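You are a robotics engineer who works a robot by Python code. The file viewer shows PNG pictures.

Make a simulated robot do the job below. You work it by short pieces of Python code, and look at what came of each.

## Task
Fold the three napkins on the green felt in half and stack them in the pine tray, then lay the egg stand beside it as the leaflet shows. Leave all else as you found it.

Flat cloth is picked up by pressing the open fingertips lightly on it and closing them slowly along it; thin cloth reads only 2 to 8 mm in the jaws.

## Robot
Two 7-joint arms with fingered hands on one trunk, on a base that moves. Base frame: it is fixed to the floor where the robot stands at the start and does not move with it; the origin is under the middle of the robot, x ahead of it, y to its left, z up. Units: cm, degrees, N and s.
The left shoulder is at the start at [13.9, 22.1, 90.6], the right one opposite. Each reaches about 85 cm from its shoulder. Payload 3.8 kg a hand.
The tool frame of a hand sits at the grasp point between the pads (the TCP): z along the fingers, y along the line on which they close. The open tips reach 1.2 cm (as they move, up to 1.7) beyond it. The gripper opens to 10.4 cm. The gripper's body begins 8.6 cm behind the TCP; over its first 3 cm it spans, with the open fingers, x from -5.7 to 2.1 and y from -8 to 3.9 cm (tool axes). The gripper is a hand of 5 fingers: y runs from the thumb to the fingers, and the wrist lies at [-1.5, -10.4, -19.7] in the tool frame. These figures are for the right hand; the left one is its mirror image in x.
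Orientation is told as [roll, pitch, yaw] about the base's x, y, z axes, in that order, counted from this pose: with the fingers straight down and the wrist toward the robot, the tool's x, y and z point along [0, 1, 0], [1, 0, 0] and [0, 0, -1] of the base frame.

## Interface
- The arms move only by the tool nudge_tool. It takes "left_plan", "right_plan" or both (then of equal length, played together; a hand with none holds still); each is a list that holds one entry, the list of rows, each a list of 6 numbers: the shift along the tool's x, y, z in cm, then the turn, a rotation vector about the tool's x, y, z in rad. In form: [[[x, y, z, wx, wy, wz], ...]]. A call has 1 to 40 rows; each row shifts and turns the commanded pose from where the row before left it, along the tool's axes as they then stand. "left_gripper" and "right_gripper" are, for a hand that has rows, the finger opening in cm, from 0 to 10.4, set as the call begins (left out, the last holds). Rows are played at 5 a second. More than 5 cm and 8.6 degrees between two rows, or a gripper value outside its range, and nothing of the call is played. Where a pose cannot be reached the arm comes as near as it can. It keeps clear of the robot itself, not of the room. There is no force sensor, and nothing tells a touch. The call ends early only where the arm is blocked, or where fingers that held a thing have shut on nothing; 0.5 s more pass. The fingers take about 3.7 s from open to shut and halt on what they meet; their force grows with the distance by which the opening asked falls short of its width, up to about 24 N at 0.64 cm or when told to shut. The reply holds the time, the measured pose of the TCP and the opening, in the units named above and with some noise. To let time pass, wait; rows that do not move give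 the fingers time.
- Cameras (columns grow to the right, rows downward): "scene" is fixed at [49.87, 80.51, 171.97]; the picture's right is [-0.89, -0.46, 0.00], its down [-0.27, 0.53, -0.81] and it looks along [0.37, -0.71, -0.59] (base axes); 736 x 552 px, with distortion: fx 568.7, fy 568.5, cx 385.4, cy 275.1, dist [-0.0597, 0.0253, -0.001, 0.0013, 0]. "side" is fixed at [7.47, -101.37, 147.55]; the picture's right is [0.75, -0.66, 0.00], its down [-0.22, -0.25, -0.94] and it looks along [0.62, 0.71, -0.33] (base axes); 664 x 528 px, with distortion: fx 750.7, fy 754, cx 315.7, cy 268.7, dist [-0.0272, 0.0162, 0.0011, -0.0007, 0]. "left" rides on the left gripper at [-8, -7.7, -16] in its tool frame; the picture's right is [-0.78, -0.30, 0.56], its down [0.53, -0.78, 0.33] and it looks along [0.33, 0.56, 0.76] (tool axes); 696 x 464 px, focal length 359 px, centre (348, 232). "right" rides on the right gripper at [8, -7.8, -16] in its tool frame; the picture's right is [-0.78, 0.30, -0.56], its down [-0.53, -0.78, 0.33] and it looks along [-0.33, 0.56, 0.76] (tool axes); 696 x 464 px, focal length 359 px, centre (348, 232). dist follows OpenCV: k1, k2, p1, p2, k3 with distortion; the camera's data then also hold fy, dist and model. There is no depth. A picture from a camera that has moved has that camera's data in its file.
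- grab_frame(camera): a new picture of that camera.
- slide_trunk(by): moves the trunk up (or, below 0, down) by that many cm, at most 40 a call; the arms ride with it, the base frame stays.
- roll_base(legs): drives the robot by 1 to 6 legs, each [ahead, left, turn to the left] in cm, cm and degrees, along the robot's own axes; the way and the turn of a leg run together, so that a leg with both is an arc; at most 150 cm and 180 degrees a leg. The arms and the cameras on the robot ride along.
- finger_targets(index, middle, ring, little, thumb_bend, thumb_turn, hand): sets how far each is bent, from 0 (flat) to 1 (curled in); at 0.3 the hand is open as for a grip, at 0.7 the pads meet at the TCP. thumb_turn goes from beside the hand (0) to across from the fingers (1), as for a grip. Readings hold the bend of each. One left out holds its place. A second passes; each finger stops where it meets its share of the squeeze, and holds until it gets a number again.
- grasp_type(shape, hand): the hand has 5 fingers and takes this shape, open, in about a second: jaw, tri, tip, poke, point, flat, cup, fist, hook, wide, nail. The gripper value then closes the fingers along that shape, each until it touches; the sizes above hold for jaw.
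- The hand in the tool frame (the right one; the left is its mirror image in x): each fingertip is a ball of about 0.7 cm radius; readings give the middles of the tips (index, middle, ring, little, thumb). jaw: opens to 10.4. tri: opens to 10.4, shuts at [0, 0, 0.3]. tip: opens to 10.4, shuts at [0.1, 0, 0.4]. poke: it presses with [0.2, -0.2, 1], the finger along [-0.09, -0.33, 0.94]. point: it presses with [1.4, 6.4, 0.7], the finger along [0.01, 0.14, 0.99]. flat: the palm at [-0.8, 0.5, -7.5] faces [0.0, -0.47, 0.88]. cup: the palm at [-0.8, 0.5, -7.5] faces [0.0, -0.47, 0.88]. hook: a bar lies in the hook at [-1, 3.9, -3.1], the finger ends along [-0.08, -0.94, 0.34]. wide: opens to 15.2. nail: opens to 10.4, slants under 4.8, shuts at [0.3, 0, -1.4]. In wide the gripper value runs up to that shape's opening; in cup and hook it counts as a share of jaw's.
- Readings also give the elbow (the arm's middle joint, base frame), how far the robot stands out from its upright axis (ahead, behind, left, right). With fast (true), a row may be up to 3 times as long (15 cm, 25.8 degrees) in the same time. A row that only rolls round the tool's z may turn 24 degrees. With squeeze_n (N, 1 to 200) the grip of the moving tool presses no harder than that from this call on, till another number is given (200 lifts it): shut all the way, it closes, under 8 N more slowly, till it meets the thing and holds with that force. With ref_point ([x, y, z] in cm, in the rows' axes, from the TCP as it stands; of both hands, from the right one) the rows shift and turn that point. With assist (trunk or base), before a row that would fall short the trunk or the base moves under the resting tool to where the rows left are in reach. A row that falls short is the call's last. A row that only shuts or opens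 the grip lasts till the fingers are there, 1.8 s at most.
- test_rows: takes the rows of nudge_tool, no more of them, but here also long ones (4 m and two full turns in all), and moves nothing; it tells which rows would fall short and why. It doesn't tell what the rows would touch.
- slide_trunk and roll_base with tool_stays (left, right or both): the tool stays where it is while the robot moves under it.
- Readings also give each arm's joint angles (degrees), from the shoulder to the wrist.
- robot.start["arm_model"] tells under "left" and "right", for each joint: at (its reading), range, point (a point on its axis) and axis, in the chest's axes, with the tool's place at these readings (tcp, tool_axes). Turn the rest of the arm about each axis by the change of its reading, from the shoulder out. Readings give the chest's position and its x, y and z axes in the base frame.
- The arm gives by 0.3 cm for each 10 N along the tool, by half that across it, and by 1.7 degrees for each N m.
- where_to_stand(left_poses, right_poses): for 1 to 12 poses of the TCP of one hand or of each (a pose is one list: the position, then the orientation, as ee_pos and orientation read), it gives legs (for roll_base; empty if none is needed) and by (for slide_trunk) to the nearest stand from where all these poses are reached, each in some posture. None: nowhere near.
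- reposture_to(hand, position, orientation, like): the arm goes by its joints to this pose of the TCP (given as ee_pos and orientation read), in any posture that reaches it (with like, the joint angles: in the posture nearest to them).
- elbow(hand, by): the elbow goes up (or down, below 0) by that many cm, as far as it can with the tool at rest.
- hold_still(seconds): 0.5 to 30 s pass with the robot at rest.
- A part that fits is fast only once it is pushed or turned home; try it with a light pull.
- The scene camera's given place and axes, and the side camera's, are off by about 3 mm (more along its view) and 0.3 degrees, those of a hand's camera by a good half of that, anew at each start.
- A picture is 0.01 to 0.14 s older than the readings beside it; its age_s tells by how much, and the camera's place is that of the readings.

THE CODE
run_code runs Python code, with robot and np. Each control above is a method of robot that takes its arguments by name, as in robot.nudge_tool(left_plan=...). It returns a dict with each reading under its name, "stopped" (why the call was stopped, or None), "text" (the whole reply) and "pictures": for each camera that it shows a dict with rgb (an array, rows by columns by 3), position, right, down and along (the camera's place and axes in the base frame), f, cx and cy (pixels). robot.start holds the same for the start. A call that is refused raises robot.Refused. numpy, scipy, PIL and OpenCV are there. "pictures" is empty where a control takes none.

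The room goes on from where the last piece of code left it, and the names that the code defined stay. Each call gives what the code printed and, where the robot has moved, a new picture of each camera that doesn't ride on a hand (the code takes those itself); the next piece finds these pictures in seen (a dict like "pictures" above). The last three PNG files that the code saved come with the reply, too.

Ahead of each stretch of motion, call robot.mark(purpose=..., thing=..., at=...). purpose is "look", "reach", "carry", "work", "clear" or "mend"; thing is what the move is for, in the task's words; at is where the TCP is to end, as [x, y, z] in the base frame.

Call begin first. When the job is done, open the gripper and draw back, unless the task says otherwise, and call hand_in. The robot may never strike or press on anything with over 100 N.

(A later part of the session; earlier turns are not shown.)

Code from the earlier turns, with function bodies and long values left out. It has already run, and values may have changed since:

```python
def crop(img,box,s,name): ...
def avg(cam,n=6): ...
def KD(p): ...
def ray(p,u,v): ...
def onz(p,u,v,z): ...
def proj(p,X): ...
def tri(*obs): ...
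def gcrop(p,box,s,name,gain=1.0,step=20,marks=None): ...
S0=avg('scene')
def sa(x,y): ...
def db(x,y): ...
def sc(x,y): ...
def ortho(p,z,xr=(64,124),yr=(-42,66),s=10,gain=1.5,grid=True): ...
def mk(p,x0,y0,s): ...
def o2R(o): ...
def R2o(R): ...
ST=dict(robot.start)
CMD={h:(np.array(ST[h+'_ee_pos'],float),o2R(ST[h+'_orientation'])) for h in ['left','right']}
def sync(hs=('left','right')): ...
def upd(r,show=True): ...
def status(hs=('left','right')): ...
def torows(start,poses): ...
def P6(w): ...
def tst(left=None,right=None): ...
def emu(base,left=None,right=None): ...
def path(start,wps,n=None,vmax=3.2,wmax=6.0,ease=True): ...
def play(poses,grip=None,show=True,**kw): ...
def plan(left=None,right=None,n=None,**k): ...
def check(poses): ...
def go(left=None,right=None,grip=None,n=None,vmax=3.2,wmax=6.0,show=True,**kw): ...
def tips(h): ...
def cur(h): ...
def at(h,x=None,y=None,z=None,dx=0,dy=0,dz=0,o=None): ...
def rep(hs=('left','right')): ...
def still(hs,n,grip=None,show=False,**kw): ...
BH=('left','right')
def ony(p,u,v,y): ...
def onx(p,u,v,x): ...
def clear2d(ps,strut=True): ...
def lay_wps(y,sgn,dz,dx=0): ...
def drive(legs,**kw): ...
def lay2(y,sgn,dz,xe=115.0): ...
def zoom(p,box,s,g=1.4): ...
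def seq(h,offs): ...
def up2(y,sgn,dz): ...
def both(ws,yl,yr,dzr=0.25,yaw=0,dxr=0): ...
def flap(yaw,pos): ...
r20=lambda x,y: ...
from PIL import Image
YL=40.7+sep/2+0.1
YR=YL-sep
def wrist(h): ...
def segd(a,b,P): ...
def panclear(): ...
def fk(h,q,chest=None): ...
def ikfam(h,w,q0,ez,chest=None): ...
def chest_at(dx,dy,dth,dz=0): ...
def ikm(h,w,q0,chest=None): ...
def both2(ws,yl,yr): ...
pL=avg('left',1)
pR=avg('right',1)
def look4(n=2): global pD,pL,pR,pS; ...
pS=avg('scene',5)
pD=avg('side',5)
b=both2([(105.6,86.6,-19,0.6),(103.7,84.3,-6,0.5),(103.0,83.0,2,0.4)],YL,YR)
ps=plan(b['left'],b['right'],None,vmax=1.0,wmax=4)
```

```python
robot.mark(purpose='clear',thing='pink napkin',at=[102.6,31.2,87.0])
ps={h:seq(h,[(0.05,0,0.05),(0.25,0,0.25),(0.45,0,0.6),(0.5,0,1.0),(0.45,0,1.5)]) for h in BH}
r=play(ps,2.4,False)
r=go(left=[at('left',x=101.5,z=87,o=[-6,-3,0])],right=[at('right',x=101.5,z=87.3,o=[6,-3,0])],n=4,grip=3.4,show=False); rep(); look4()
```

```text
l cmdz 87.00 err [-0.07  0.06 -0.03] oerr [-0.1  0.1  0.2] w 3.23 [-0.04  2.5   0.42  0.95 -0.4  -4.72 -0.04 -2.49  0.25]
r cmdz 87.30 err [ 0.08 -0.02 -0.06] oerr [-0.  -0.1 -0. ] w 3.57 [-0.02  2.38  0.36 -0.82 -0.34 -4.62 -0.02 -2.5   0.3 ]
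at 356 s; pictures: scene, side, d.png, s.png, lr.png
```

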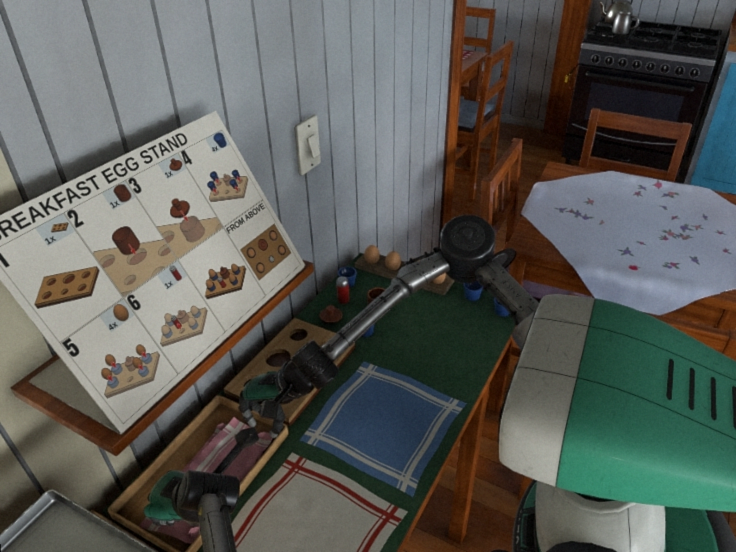

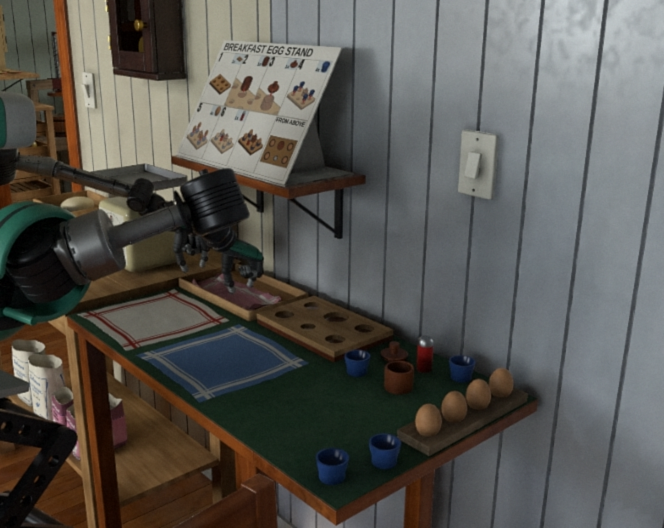

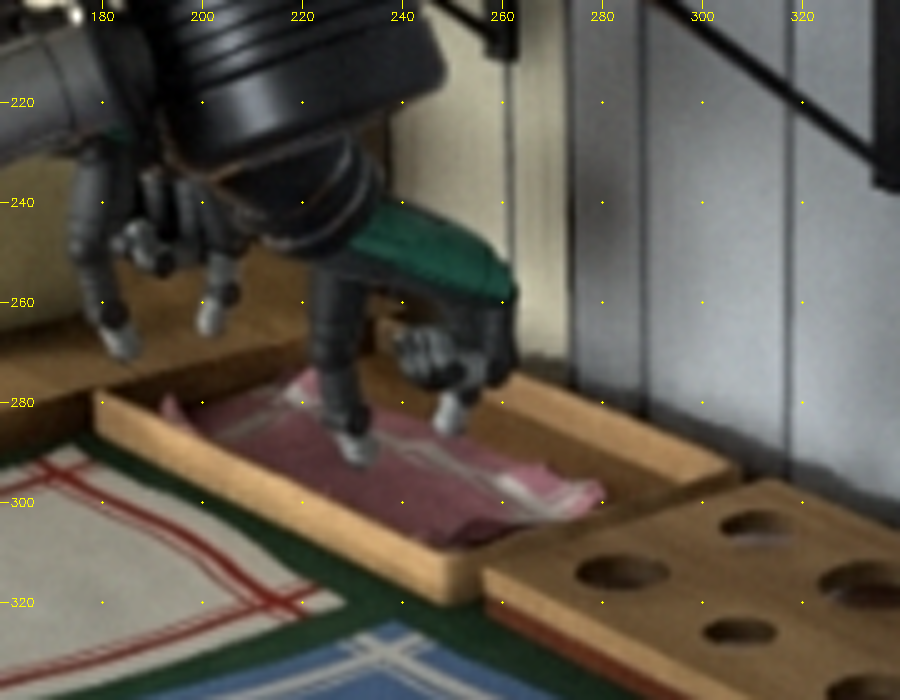

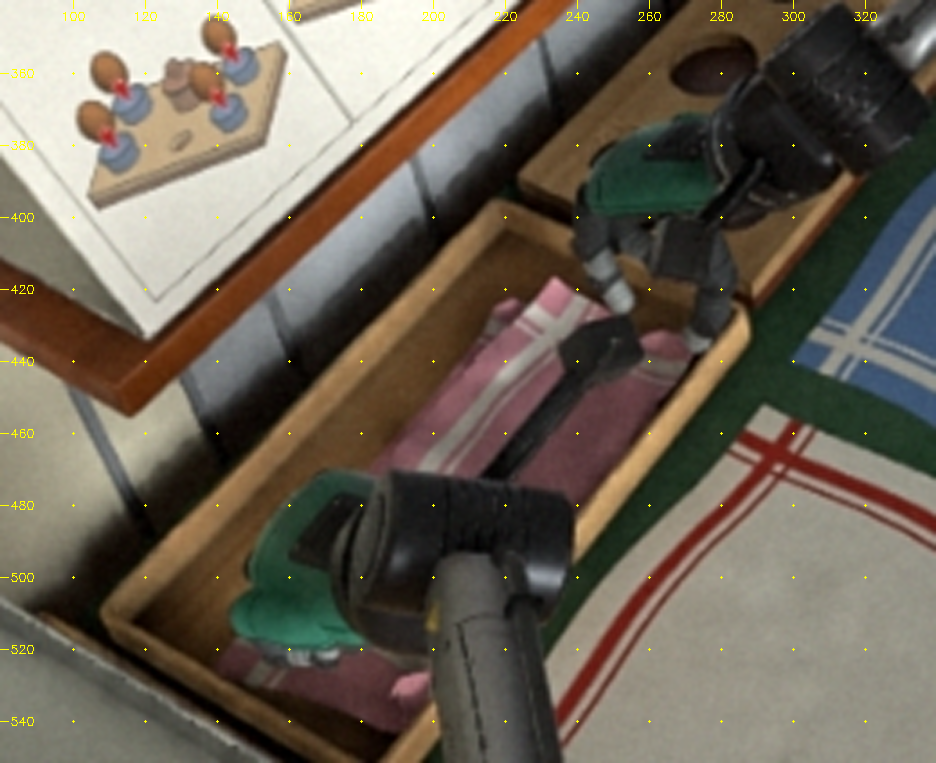

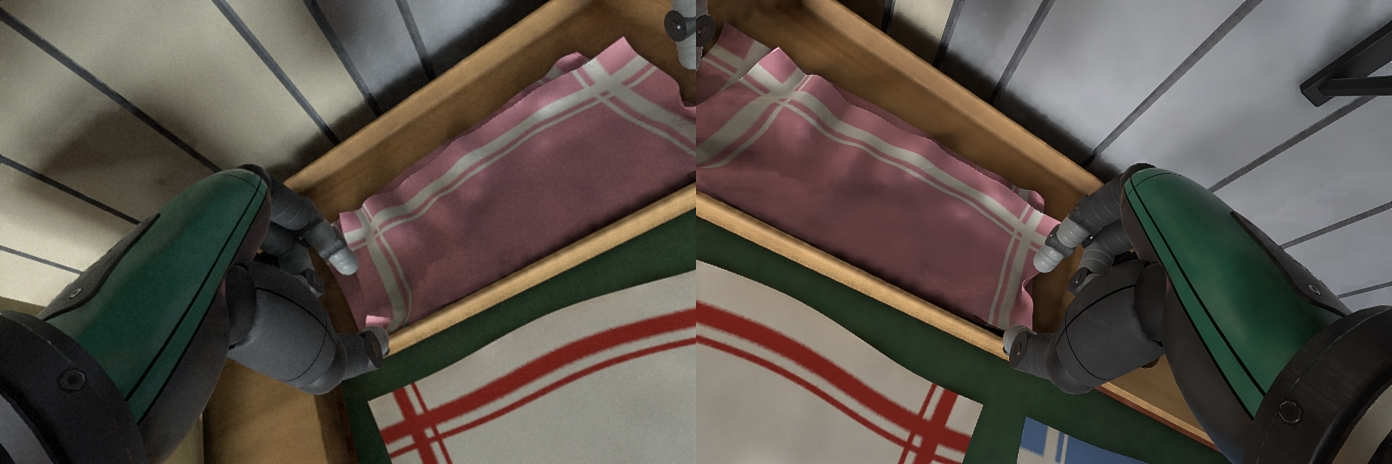

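```python
pL=avg('left',3); pR=avg('right',3); pS=avg('scene',4)
a=ortho(pL,80.9,(86,122),(22,60),20,1.7); b=ortho(pR,80.9,(86,122),(22,60),20,1.7)
Image.fromarray(np.hstack([a,b])).save('o.png')
a=ortho(S0,82.8,(94,122),(20,60),18,1.7); b=ortho(pS,82.8,(94,122),(20,60),18,1.7)
Image.fromarray(np.hstack([a,b])).save('o2.png')
```

```text
at 356 s; pictures: o.png, o2.png
```

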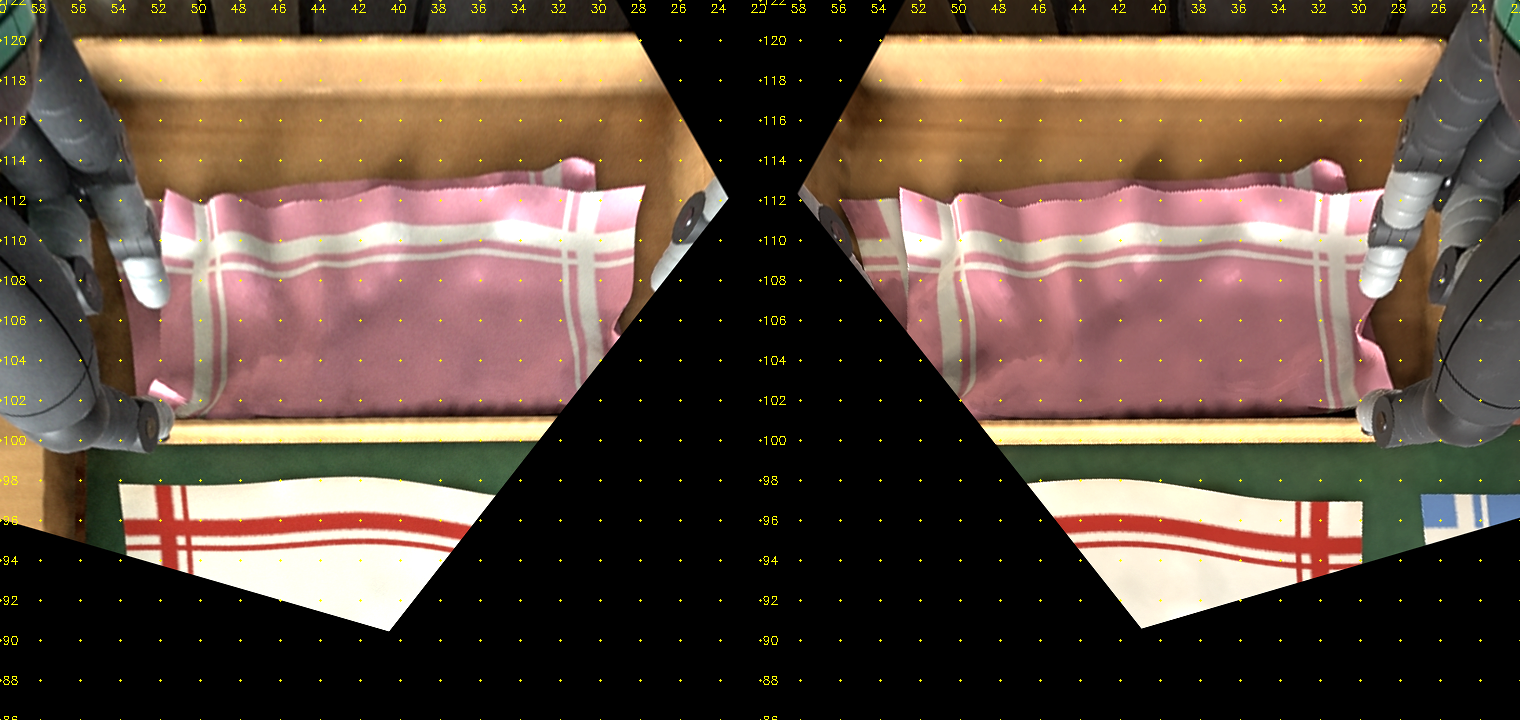

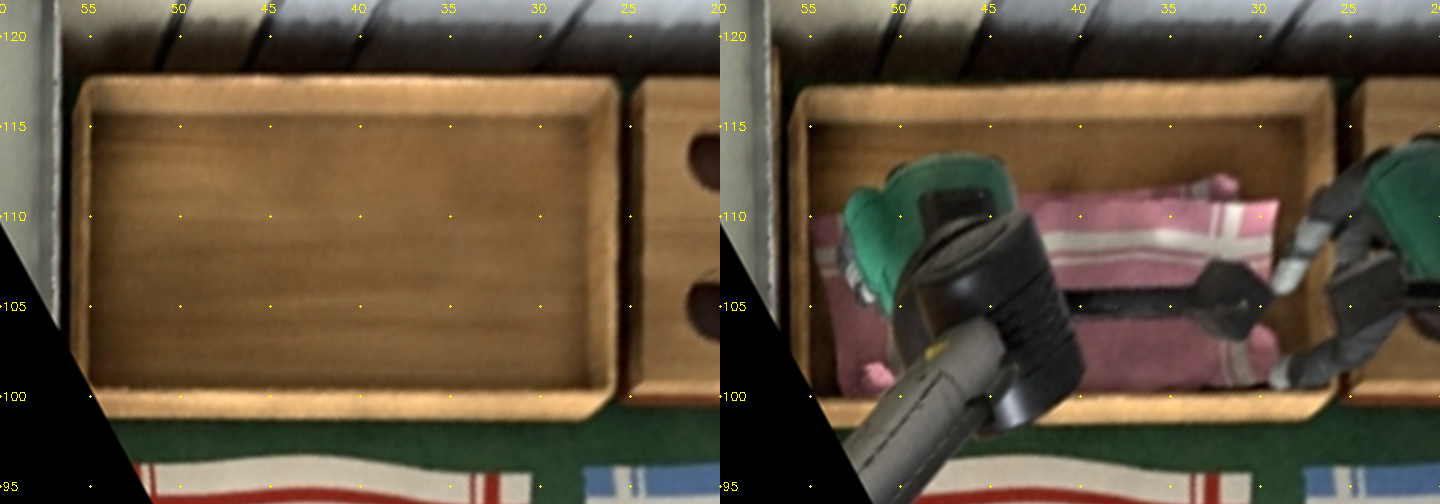

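```python
def tst(left=None,right=None):
    kw={}
    if left: kw['left_plan']=[torows(CMD['left'],[P6(w) for w in left])]
    if right: kw['right_plan']=[torows(CMD['right'],[P6(w) for w in right])]
    t=robot.test_rows(**kw)['text']; print([l for l in t.split('\n') if 'fingertips' not in l])
L=[[93,51,87.5,-6,-2,0],[84.9,51.6,84,-6,0,0],[84.9,51.6,81.1,-6,0,0],[84,51.6,88,-6,0,0],[87,51,96,-6,-10,0]]
R_=[[93,32,87.8,6,-2,0],[84.1,32.6,84.3,6,0,0],[84.1,32.6,81.35,6,0,0],[83.2,32.6,88.3,6,0,0],[87,32,96.3,6,-10,0]]
b=both([(95,96.8,-30),(101.4,96.5,-38),(103.6,92.8,-33),(109,88.3,-24),(114.5,83,-14)],50.2,31.2)
tst(L+b['left'],R_+b['right'])
print(ST['right_joint angles'],ST['left_joint angles'])
```

```text
['every row is in reach']
[-49.9, 136.0, 53.6, 105.7, 62.2, -54.7, 89.3] [119.8, 23.5, -117.3, 83.5, 77.1, -41.3, 59.9]
at 356 s; pictures: scene, side
```

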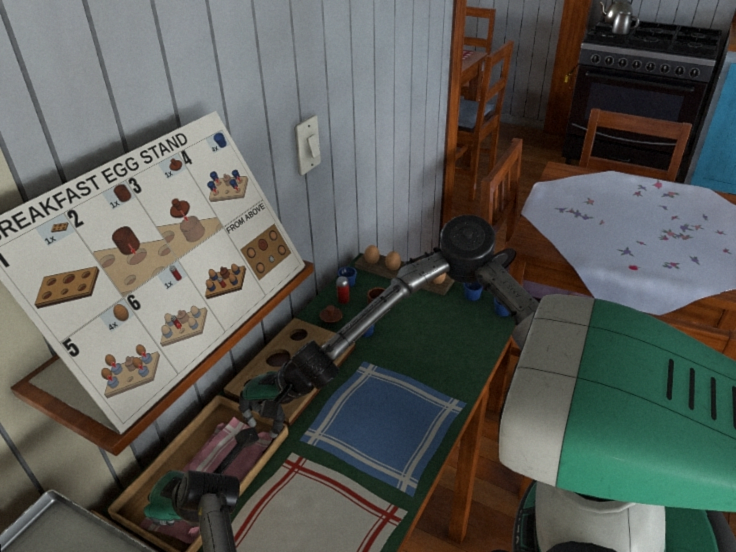

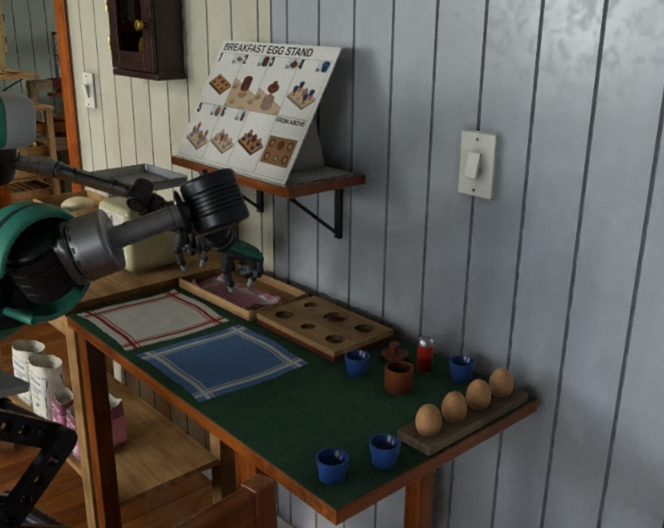

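```python
Lw=[[107,50.0,86,-6,-9,0],[112.3,49.8,83.6,-6,-12,0]]
Rw=[[106,31.8,86.3,6,2,0],[110.9,32.2,83.7,6,7,0]]
ps=plan(Lw,Rw,None,vmax=2.0); print(check(ps),clear2d(ps['left']),clear2d(ps['right'],False))
tst(Lw+[[112.3,49.8,82.2,-6,-12,0],[112.1,52.3,82.2,-6,-12,0]],Rw+[[110.9,32.2,82.0,6,7,0],[110.9,31.2,82.0,6,7,0]])
# bottom hem / top hem, triangulated
gcrop(pL,(520,20,680,120),6,'l.png',1.6,20); gcrop(pR,(280,150,420,270),7,'r.png',1.6,20)
```

```text
right hand would fall short: row 8 (row 8: joint 1, 2 at its end (1 is at the shoulder); short by 0.6 cm and 1.0 degrees; another posture of the arm reaches the last pose; with assist the robot looks for a place from which the rows are in reach)
left fingertips at the last pose, as now bent (base frame): [[114.7, 49.8, 83.8], [110.9, 51.2, 88.1], [110.5, 52.9, 88.7], [110.3, 54.1, 89.2], [109.9, 49.8, 82.8]]
right fingertips at the last pose, as now bent (base frame): [[113.3, 32.2, 83.0], [111.1, 30.9, 88.3], [110.9, 29.1, 89.1], [110.8, 27.8, 89.6], [108.4, 32.2, 83.7]]
False (np.float64(4.916734685841291), 'wall', 8) (np.float64(0.7249764654904438), 'shelf', 5)
['right hand would fall short: row 2, 3, 4 (row 2: joint 1, 2 at its end (1 is at the shoulder); short by 0.9 cm and 1.0 degrees; another posture of the arm reaches the last pose; with assist the robot looks for a place from which the rows are in reach)']
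at 356 s; pictures: scene, side, l.png, r.png
```

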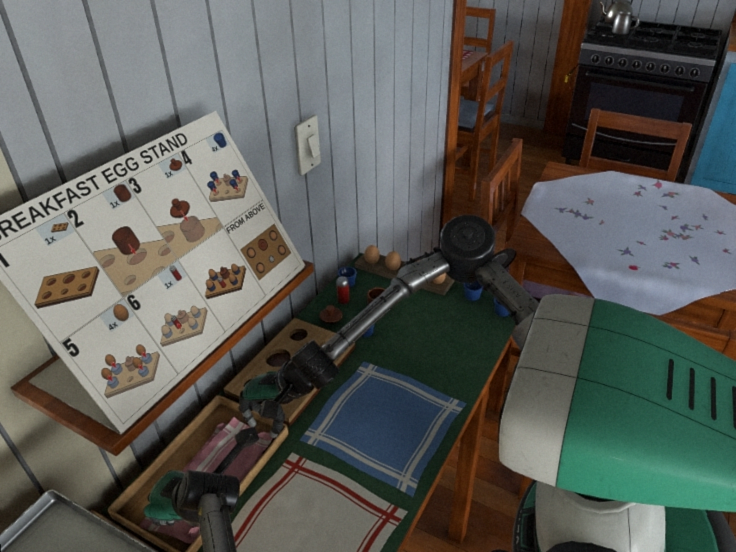

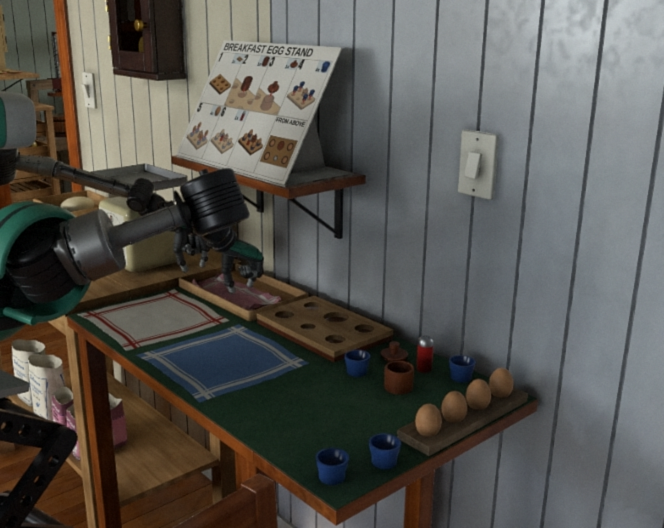

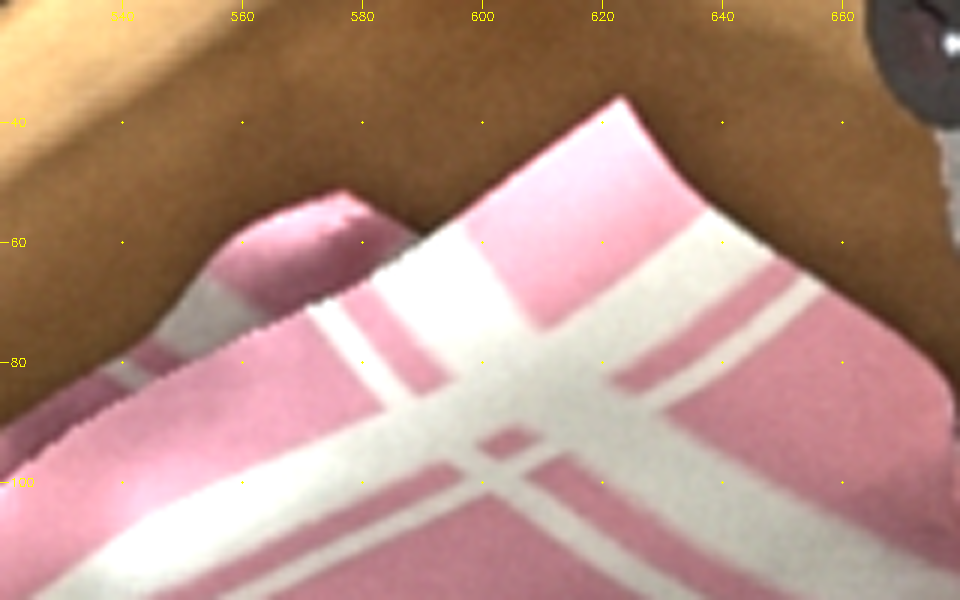

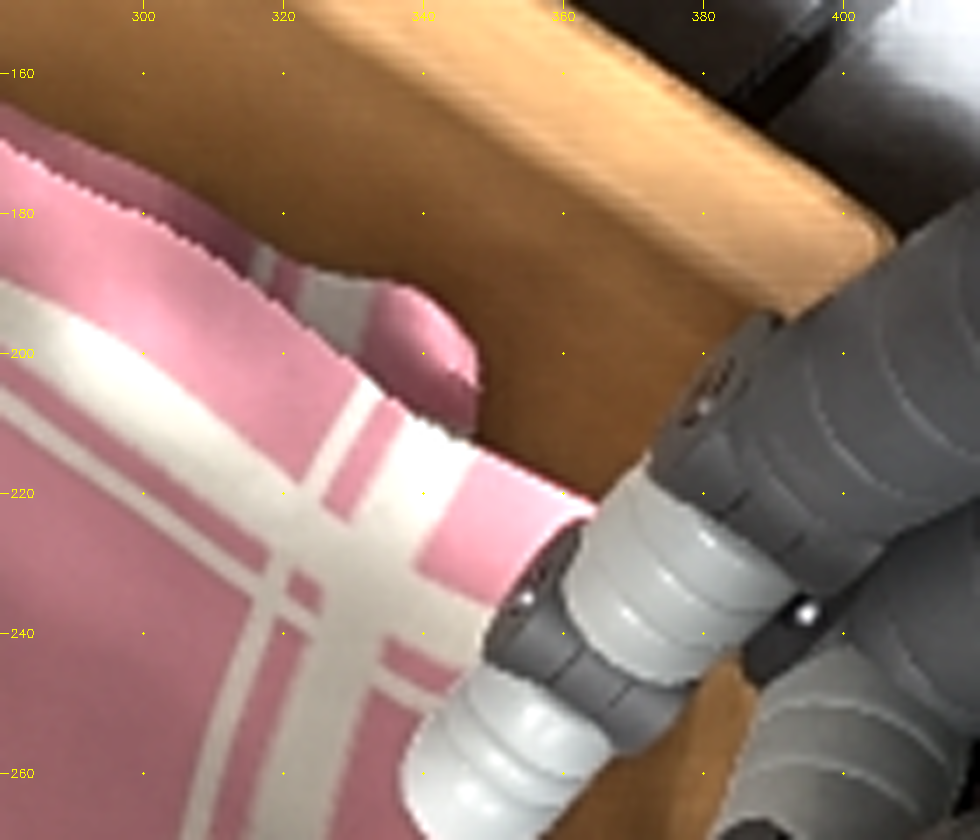

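```python
robot.mark(purpose='work',thing='pink napkin: square the top layer',at=[114.0,32.4,82.0])
Lw=[[107,50.0,85.6,-6,-10,0],[112.3,49.8,83.4,-6,-12,0]]
Rw=[[108,31.8,85.8,6,-12,0],[114.0,32.4,83.3,6,-15,0]]
ps=plan(Lw,Rw,None,vmax=2.2); print(clear2d(ps['left']),clear2d(ps['right'],False)); assert check(ps)
r=play(ps,{'right':0.4}); rep(); print(tips('left')[[0,4]],tips('right')[[0,4]])
pL=avg('left',2); pR=avg('right',2)
a=ortho(pL,81.0,(98,120),(24,58),22,1.7); b=ortho(pR,81.0,(98,120),(24,58),22,1.7)
Image.fromarray(np.hstack([a,b])).save('o.png')
Image.fromarray(np.hstack([pL['rgb'],pR['rgb']])).save('lr.png')
```

```text
(np.float64(4.9167346858413055), 'wall', 9) (np.float64(3.5071595133600653), 'wall', 9)
t 358.8 stopped None base [37.82, 33.2, 13.7]
  left [112.24  49.74  83.39] [ -6.  -11.9  -0.2] w 3.23 err [-0.06 -0.06 -0.01] elbow [ 68.1   64.39 108.61]
  right [114.05  32.33  83.26] [  5.9 -14.7   0.1] w 0.72 err [ 0.05 -0.07 -0.04] elbow [ 78.5   6.  111.6]
l cmdz 83.40 err [-0.06 -0.06 -0.01] oerr [ 0.   0.1 -0.2] w 3.23 [-0.04  2.5   0.42  0.95 -0.4  -4.72 -0.04 -2.49  0.25]
r cmdz 83.30 err [ 0.05 -0.07 -0.04] oerr [-0.1  0.3  0.1] w 0.72 [ 0.21  0.39  0.2  -0.9  -0.41 -5.2   0.02 -0.59  0.05]
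[[114.77  49.65  83.5 ]
 [109.85  49.68  82.64]] [[114.47  32.56  83.19]
 [113.49  32.35  83.06]]
at 359 s; pictures: scene, side, o.png, lr.png
```

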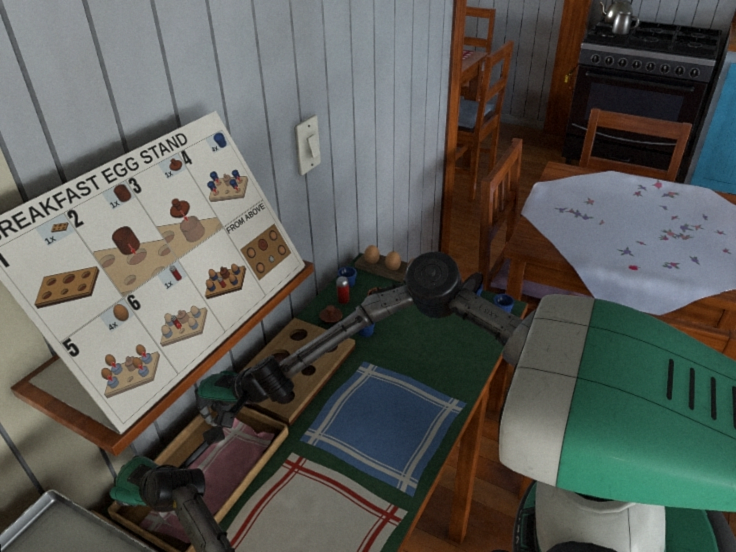

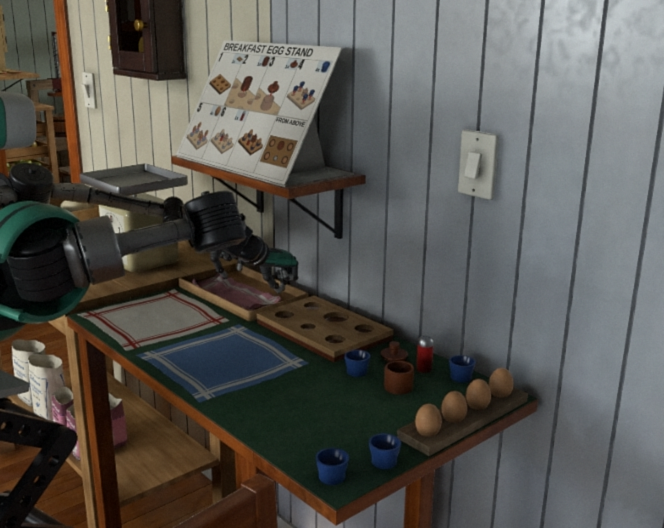

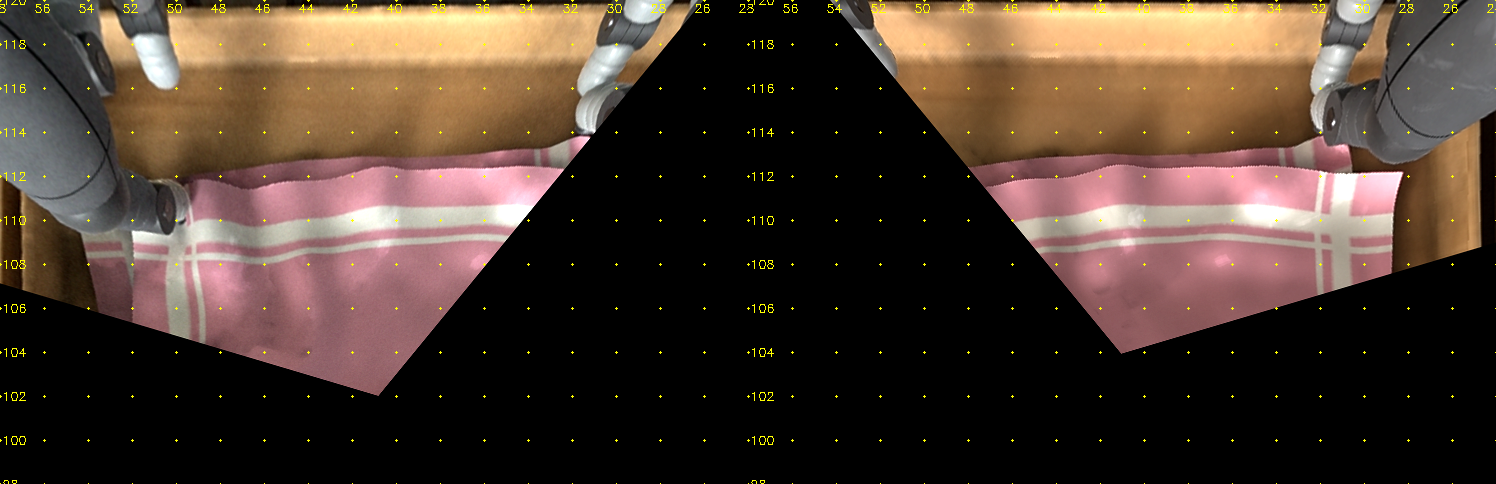

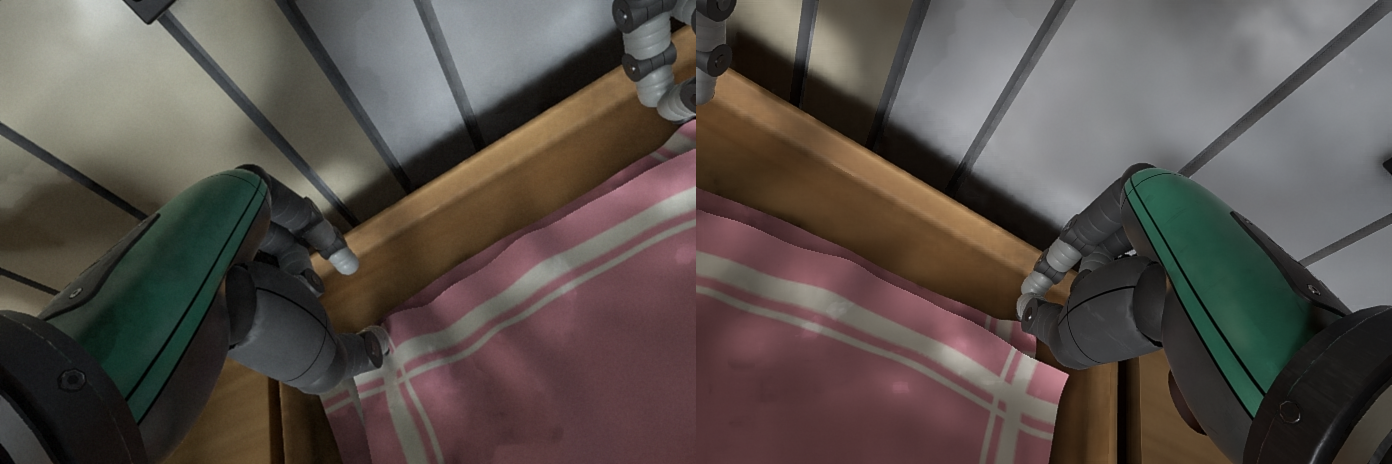

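```python
r=go(left=[at('left',z=82.3)],right=[at('right',x=113.55,z=82.3),at('right',x=113.5,z=81.6)],n=4,show=False); rep(); print(tips('left')[[0,4]],tips('right')[[0,4]])
```

```text
l cmdz 82.30 err [-0.1   0.01  0.19] oerr [ 0.1 -0.  -0.2] w 3.27 [-0.04  2.5   0.42  0.95 -0.4  -4.72 -0.07 -2.37  0.34]
r cmdz 81.60 err [-0.14 -0.06  0.63] oerr [ 0.2 -0.1  0. ] w 0.3 [ 0.1   0.88  0.42 -0.91 -0.42 -4.67  0.01 -0.6   0.19]
[[114.73  49.72  82.61]
 [109.95  49.71  81.67]] [[114.32  32.48  82.07]
 [112.83  32.37  81.89]]
at 360 s; pictures: scene, side
```

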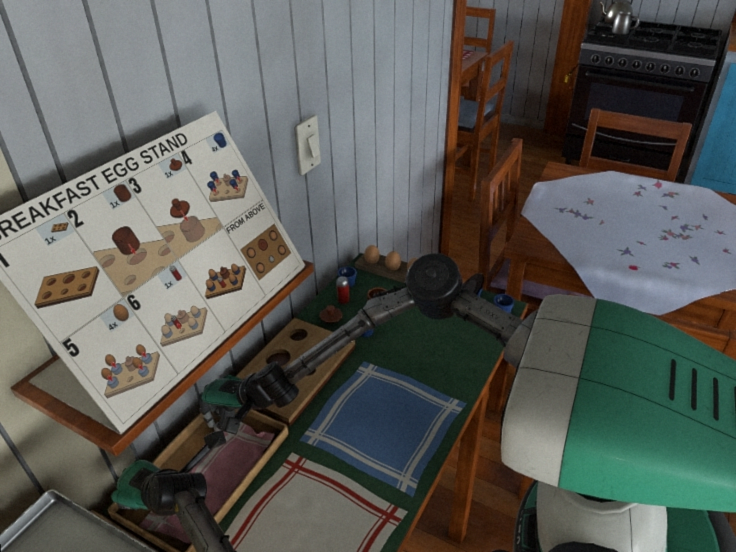

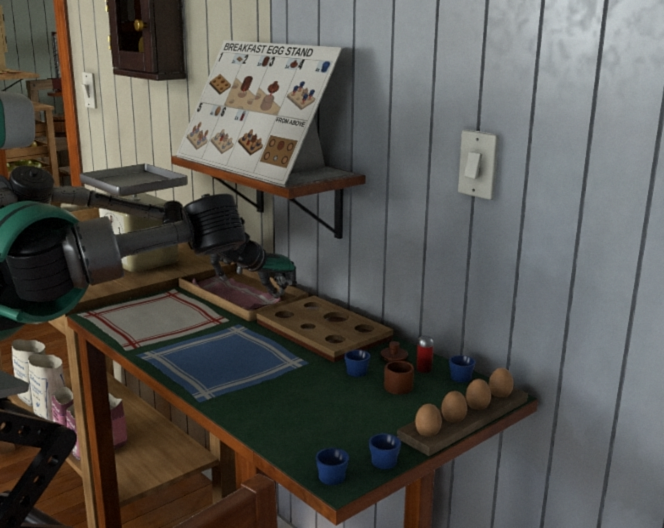

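```python
ps={'left':seq('left',[(0,0.1,0.1),(0,0.5,0.1),(0,1.0,0.1),(0,1.5,0.1),(0,1.9,0.1),(0,2.1,0.1)]),'right':seq('right',[(0,0,0.25)]*6)}
r=play(ps,None,False); rep()
pL=avg('left',2); pR=avg('right',2)
a=ortho(pL,81.0,(98,120),(24,58),22,1.7); b=ortho(pR,81.0,(98,120),(24,58),22,1.7)
Image.fromarray(np.hstack([a,b])).save('o.png')
Image.fromarray(np.hstack([pL['rgb'],pR['rgb']])).save('lr.png')
```

```text
l cmdz 82.40 err [-0.06  0.05  0.1 ] oerr [ 0.  -0.  -0.1] w 3.46 [-0.04  2.5   0.42  0.95 -0.4  -4.72 -0.1  -2.5   0.31]
r cmdz 81.85 err [ 0.11 -0.04  0.53] oerr [ 0.1 -0.1  0. ] w 0.49 [ 0.1   0.88  0.42 -0.91 -0.42 -4.67  0.1  -0.95  0.32]
at 362 s; pictures: scene, side, o.png, lr.png
```

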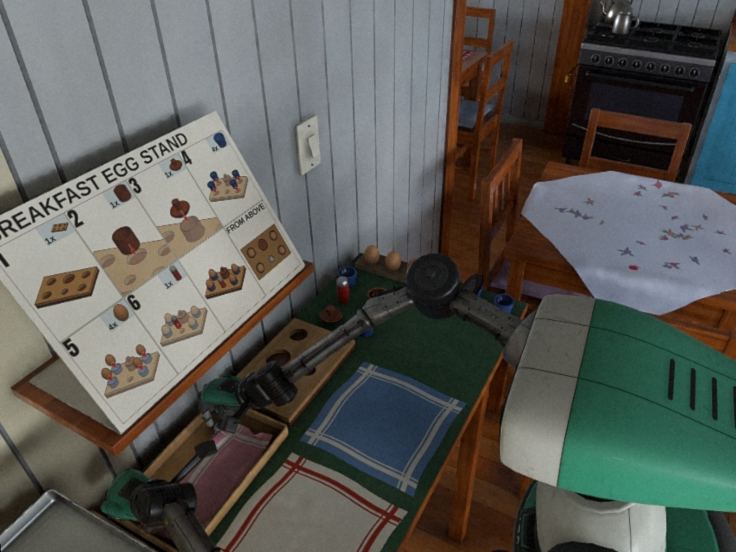

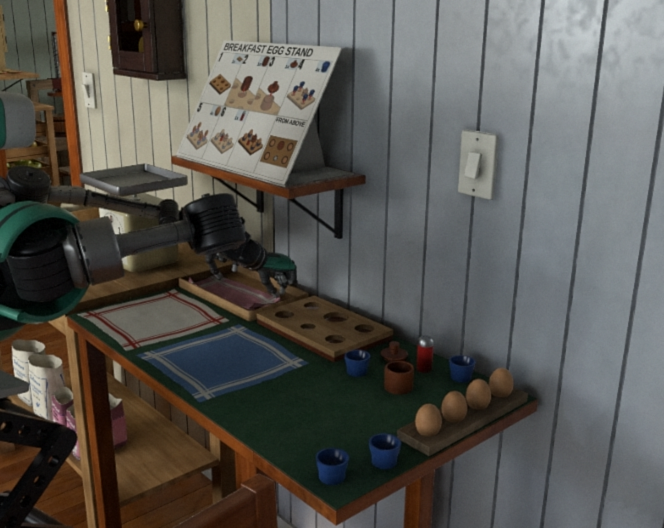

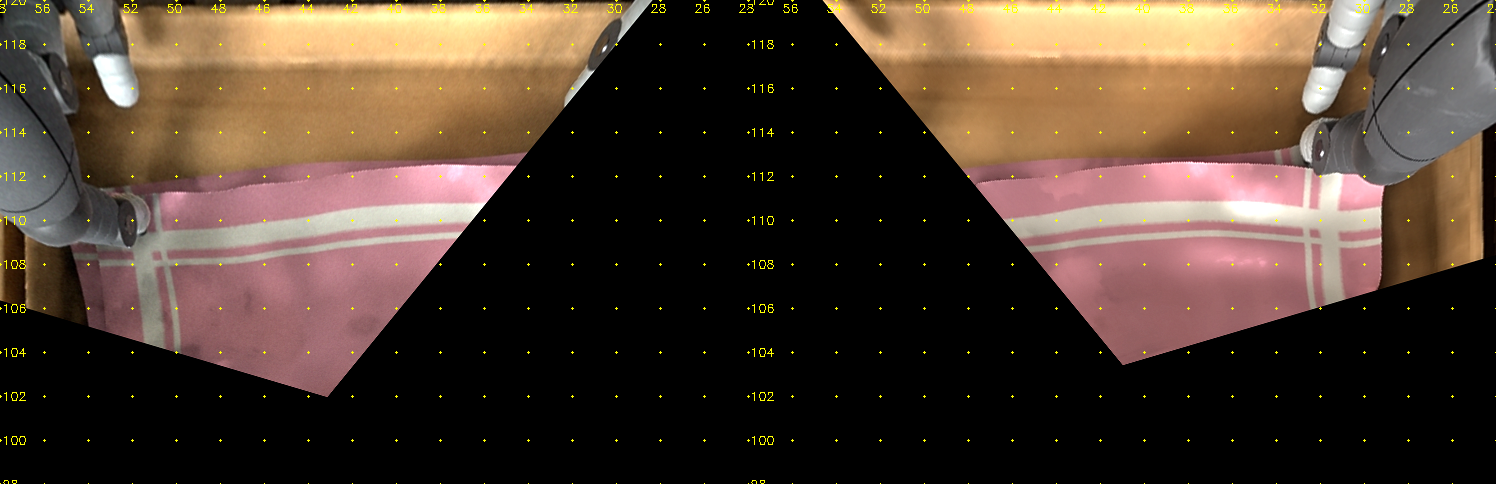

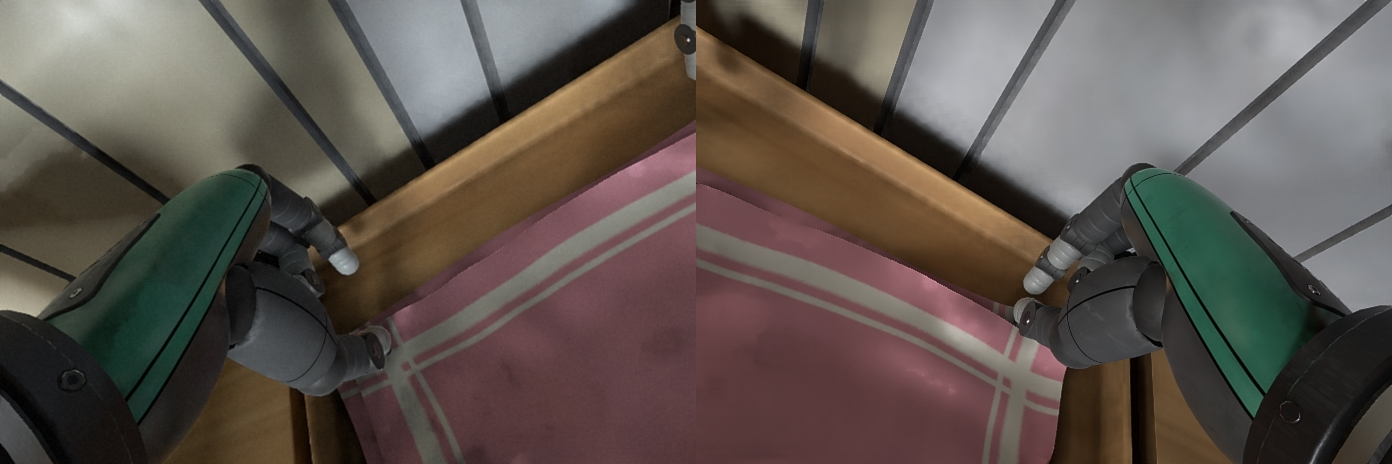

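```python
robot.mark(purpose='reach',thing='white napkin',at=[84.1,32.6,81.4])
Lw=[[112.1,51.9,84.0,-6,-13,0],[106,51.7,86.6,-6,-13,0],[97,51.6,87.6,-6,-6,0],[88,51.6,87.2,-6,0,0],[84.9,51.6,85.2,-6,0,0]]
Rw=[[113.3,32.4,84.0,6,-15,0],[107,32.4,86.8,6,-14,0],[97,32.5,87.8,6,-6,0],[87.4,32.6,87.4,6,0,0],[84.1,32.6,85.4,6,0,0]]
ps=plan(Lw,Rw,None,vmax=2.8); print(clear2d(ps['left']),clear2d(ps['right'],False),len(ps['left'])); assert check(ps)
r=play({h:ps[h][:4] for h in BH},None,False)
r=play({h:ps[h][4:] for h in BH},3.3); rep()
pL=avg('left',3); pR=avg('right',3); pS=avg('scene',3)
a=ortho(pL,80.3,(68,104),(26,58),22,1.2); b=ortho(pR,80.55,(68,104),(26,58),22,1.2)
Image.fromarray(np.hstack([a,b])).save('o.png')
gcrop(pS,(80,340,340,552),3.6,'s.png',1.4,20)
```

```text
(np.float64(4.959499629429899), 'wall', 0) (np.float64(4.012402265896526), 'wall', 0) 17
t 366.1 stopped None base [37.82, 33.2, 13.7]
  left [84.89 51.59 85.18] [-6.  -0.1  0.3] w 3.38 err [-0.01 -0.01 -0.02] elbow [ 55.81  79.6  116.51]
  right [84.14 32.56 85.4 ] [ 5.8 -0.3  0.1] w 3.34 err [ 0.04 -0.04 -0.  ] elbow [ 74.01  -1.81 116.18]
l cmdz 85.20 err [-0.01 -0.01 -0.02] oerr [ 0.  -0.1  0.3] w 3.38 [-0.04  2.5   0.42  0.95 -0.4  -4.72  0.   -2.34  0.37]
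r cmdz 85.40 err [ 0.04 -0.04 -0.  ] oerr [-0.2 -0.3  0.1] w 3.34 [ 0.07  2.26  0.4  -0.9  -0.26 -4.68 -0.01 -2.45  0.27]
at 366 s; pictures: scene, side, o.png, s.png
```

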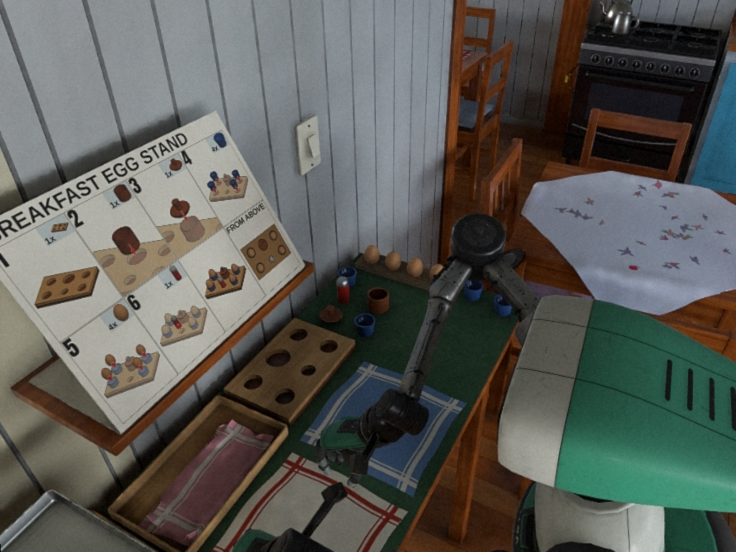

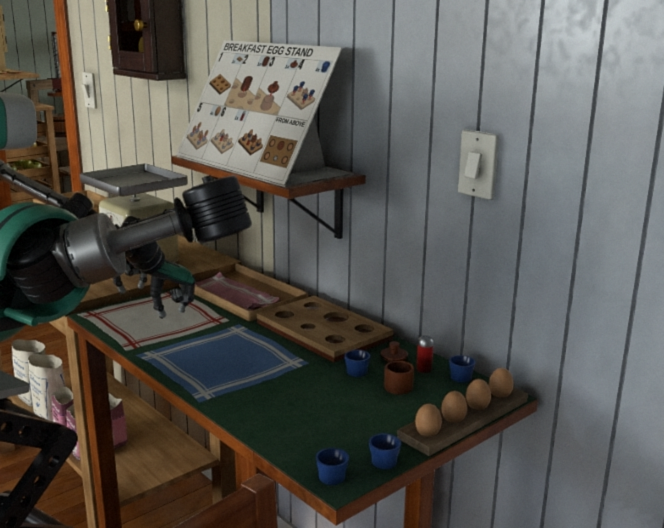

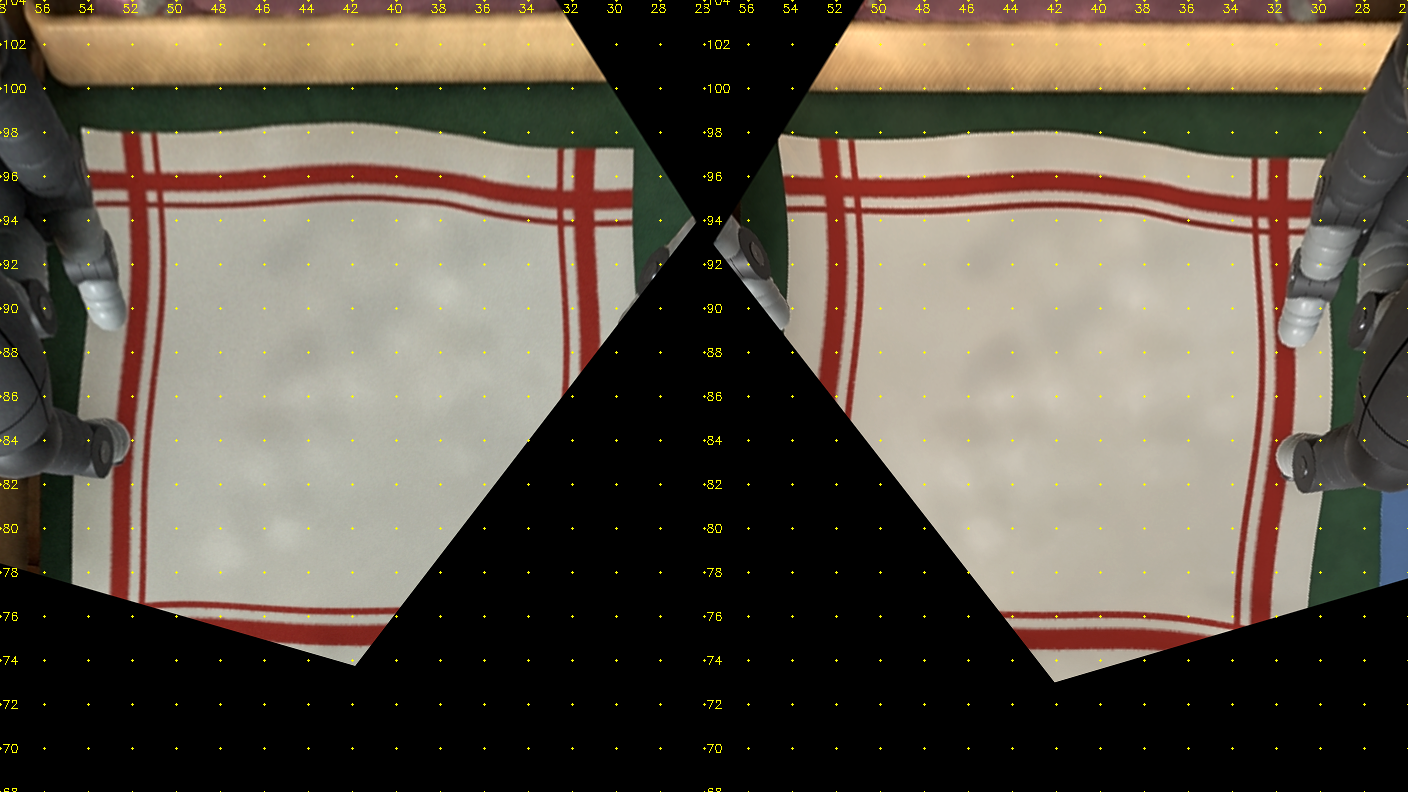

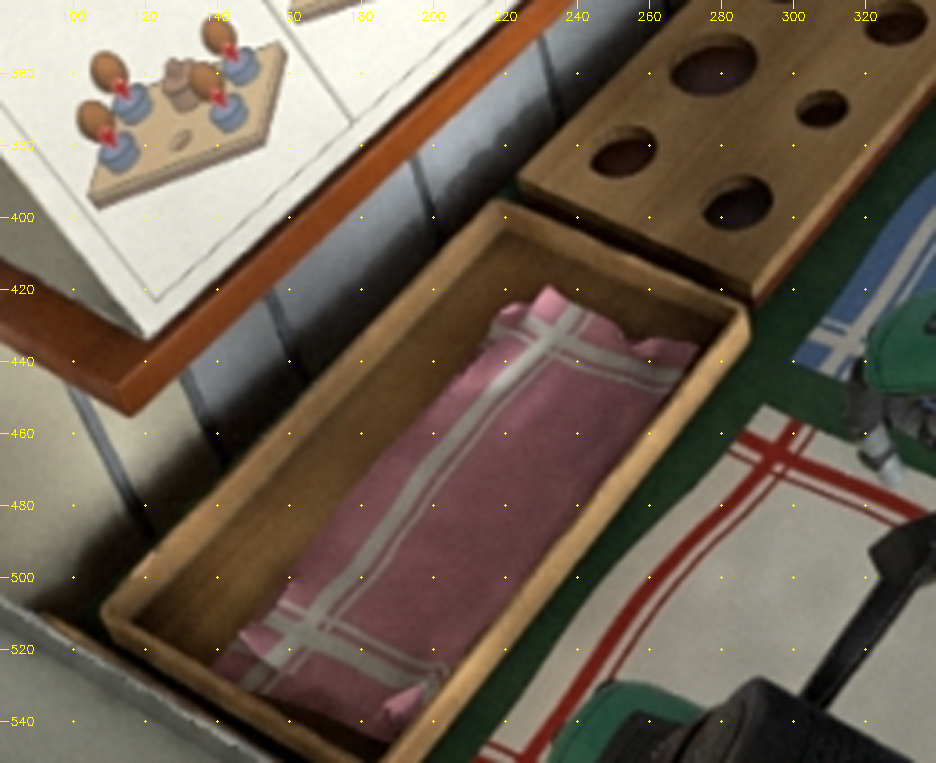

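```python
r=go(left=[[85.3,51.7,82.6,-6,-1.5,0],[85.3,51.7,81.2,-6,-1.5,0]],right=[[84.15,32.3,82.85,6,-1.5,0],[84.15,32.3,81.45,6,-1.5,0]],n=6,show=False); rep()
```

```text
l cmdz 81.20 err [0.   0.01 0.23] oerr [ 0.1  0.2 -0. ] w 3.42 [-0.04  2.5   0.42  0.95 -0.4  -4.72  0.   -2.34  0.37]
r cmdz 81.45 err [ 0.04 -0.03  0.15] oerr [-0.  -0.2  0. ] w 3.34 [ 0.07  2.26  0.4  -0.9  -0.26 -4.68 -0.03 -2.42  0.27]
at 368 s; pictures: scene, side
```

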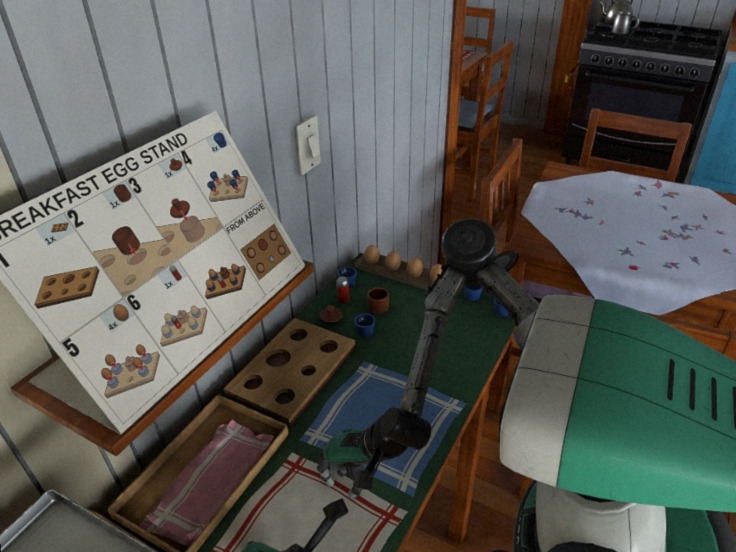

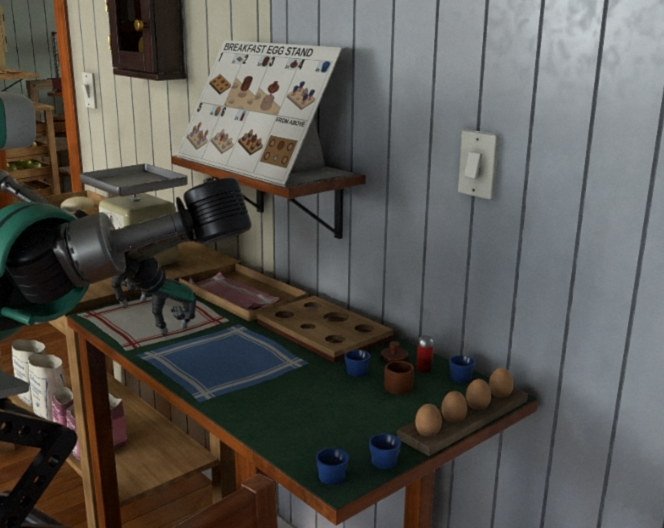

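```python
robot.mark(purpose='work',thing='white napkin: pinch the midline',at=[82.6,32.3,81.4])
def pinch(dzl,dzr,back=1.55):
    fr=[0.12,0.3,0.5,0.7,0.88,1,1,1]
    ps={h:seq(h,[(-back*f,0,dz*min(1,(i+1)/2)) for i,f in enumerate(fr)]) for h,dz in (('left',dzl),('right',dzr))}
    return play(ps,0.0,False,squeeze_n=12)
r=pinch(-0.1,-0.18); rep()
pR=avg('right',1); pL=avg('left',1)
Image.fromarray(np.hstack([zoom(pL,(200,120,520,400),2,1.1),zoom(pR,(176,120,496,400),2,1.1)])).save('lr.png')
a=ortho(pL,80.3,(68,104),(26,58),22,1.2); b=ortho(pR,80.55,(68,104),(26,58),22,1.2)
Image.fromarray(np.hstack([a,b])).save('o.png')
```

```text
l cmdz 81.10 err [-0.14 -0.04  0.31] oerr [ 0.  -0.1 -0. ] w 0.46 [-0.08  1.37  0.43  0.95 -0.4  -4.72  0.04 -0.68  0.32]
r cmdz 81.27 err [0.01 0.   0.33] oerr [ 0.1 -0.3  0. ] w 0.0 [ 0.17  0.53  0.51 -0.88 -0.31 -4.82  0.05 -0.7   0.25]
at 370 s; pictures: scene, side, lr.png, o.png
```

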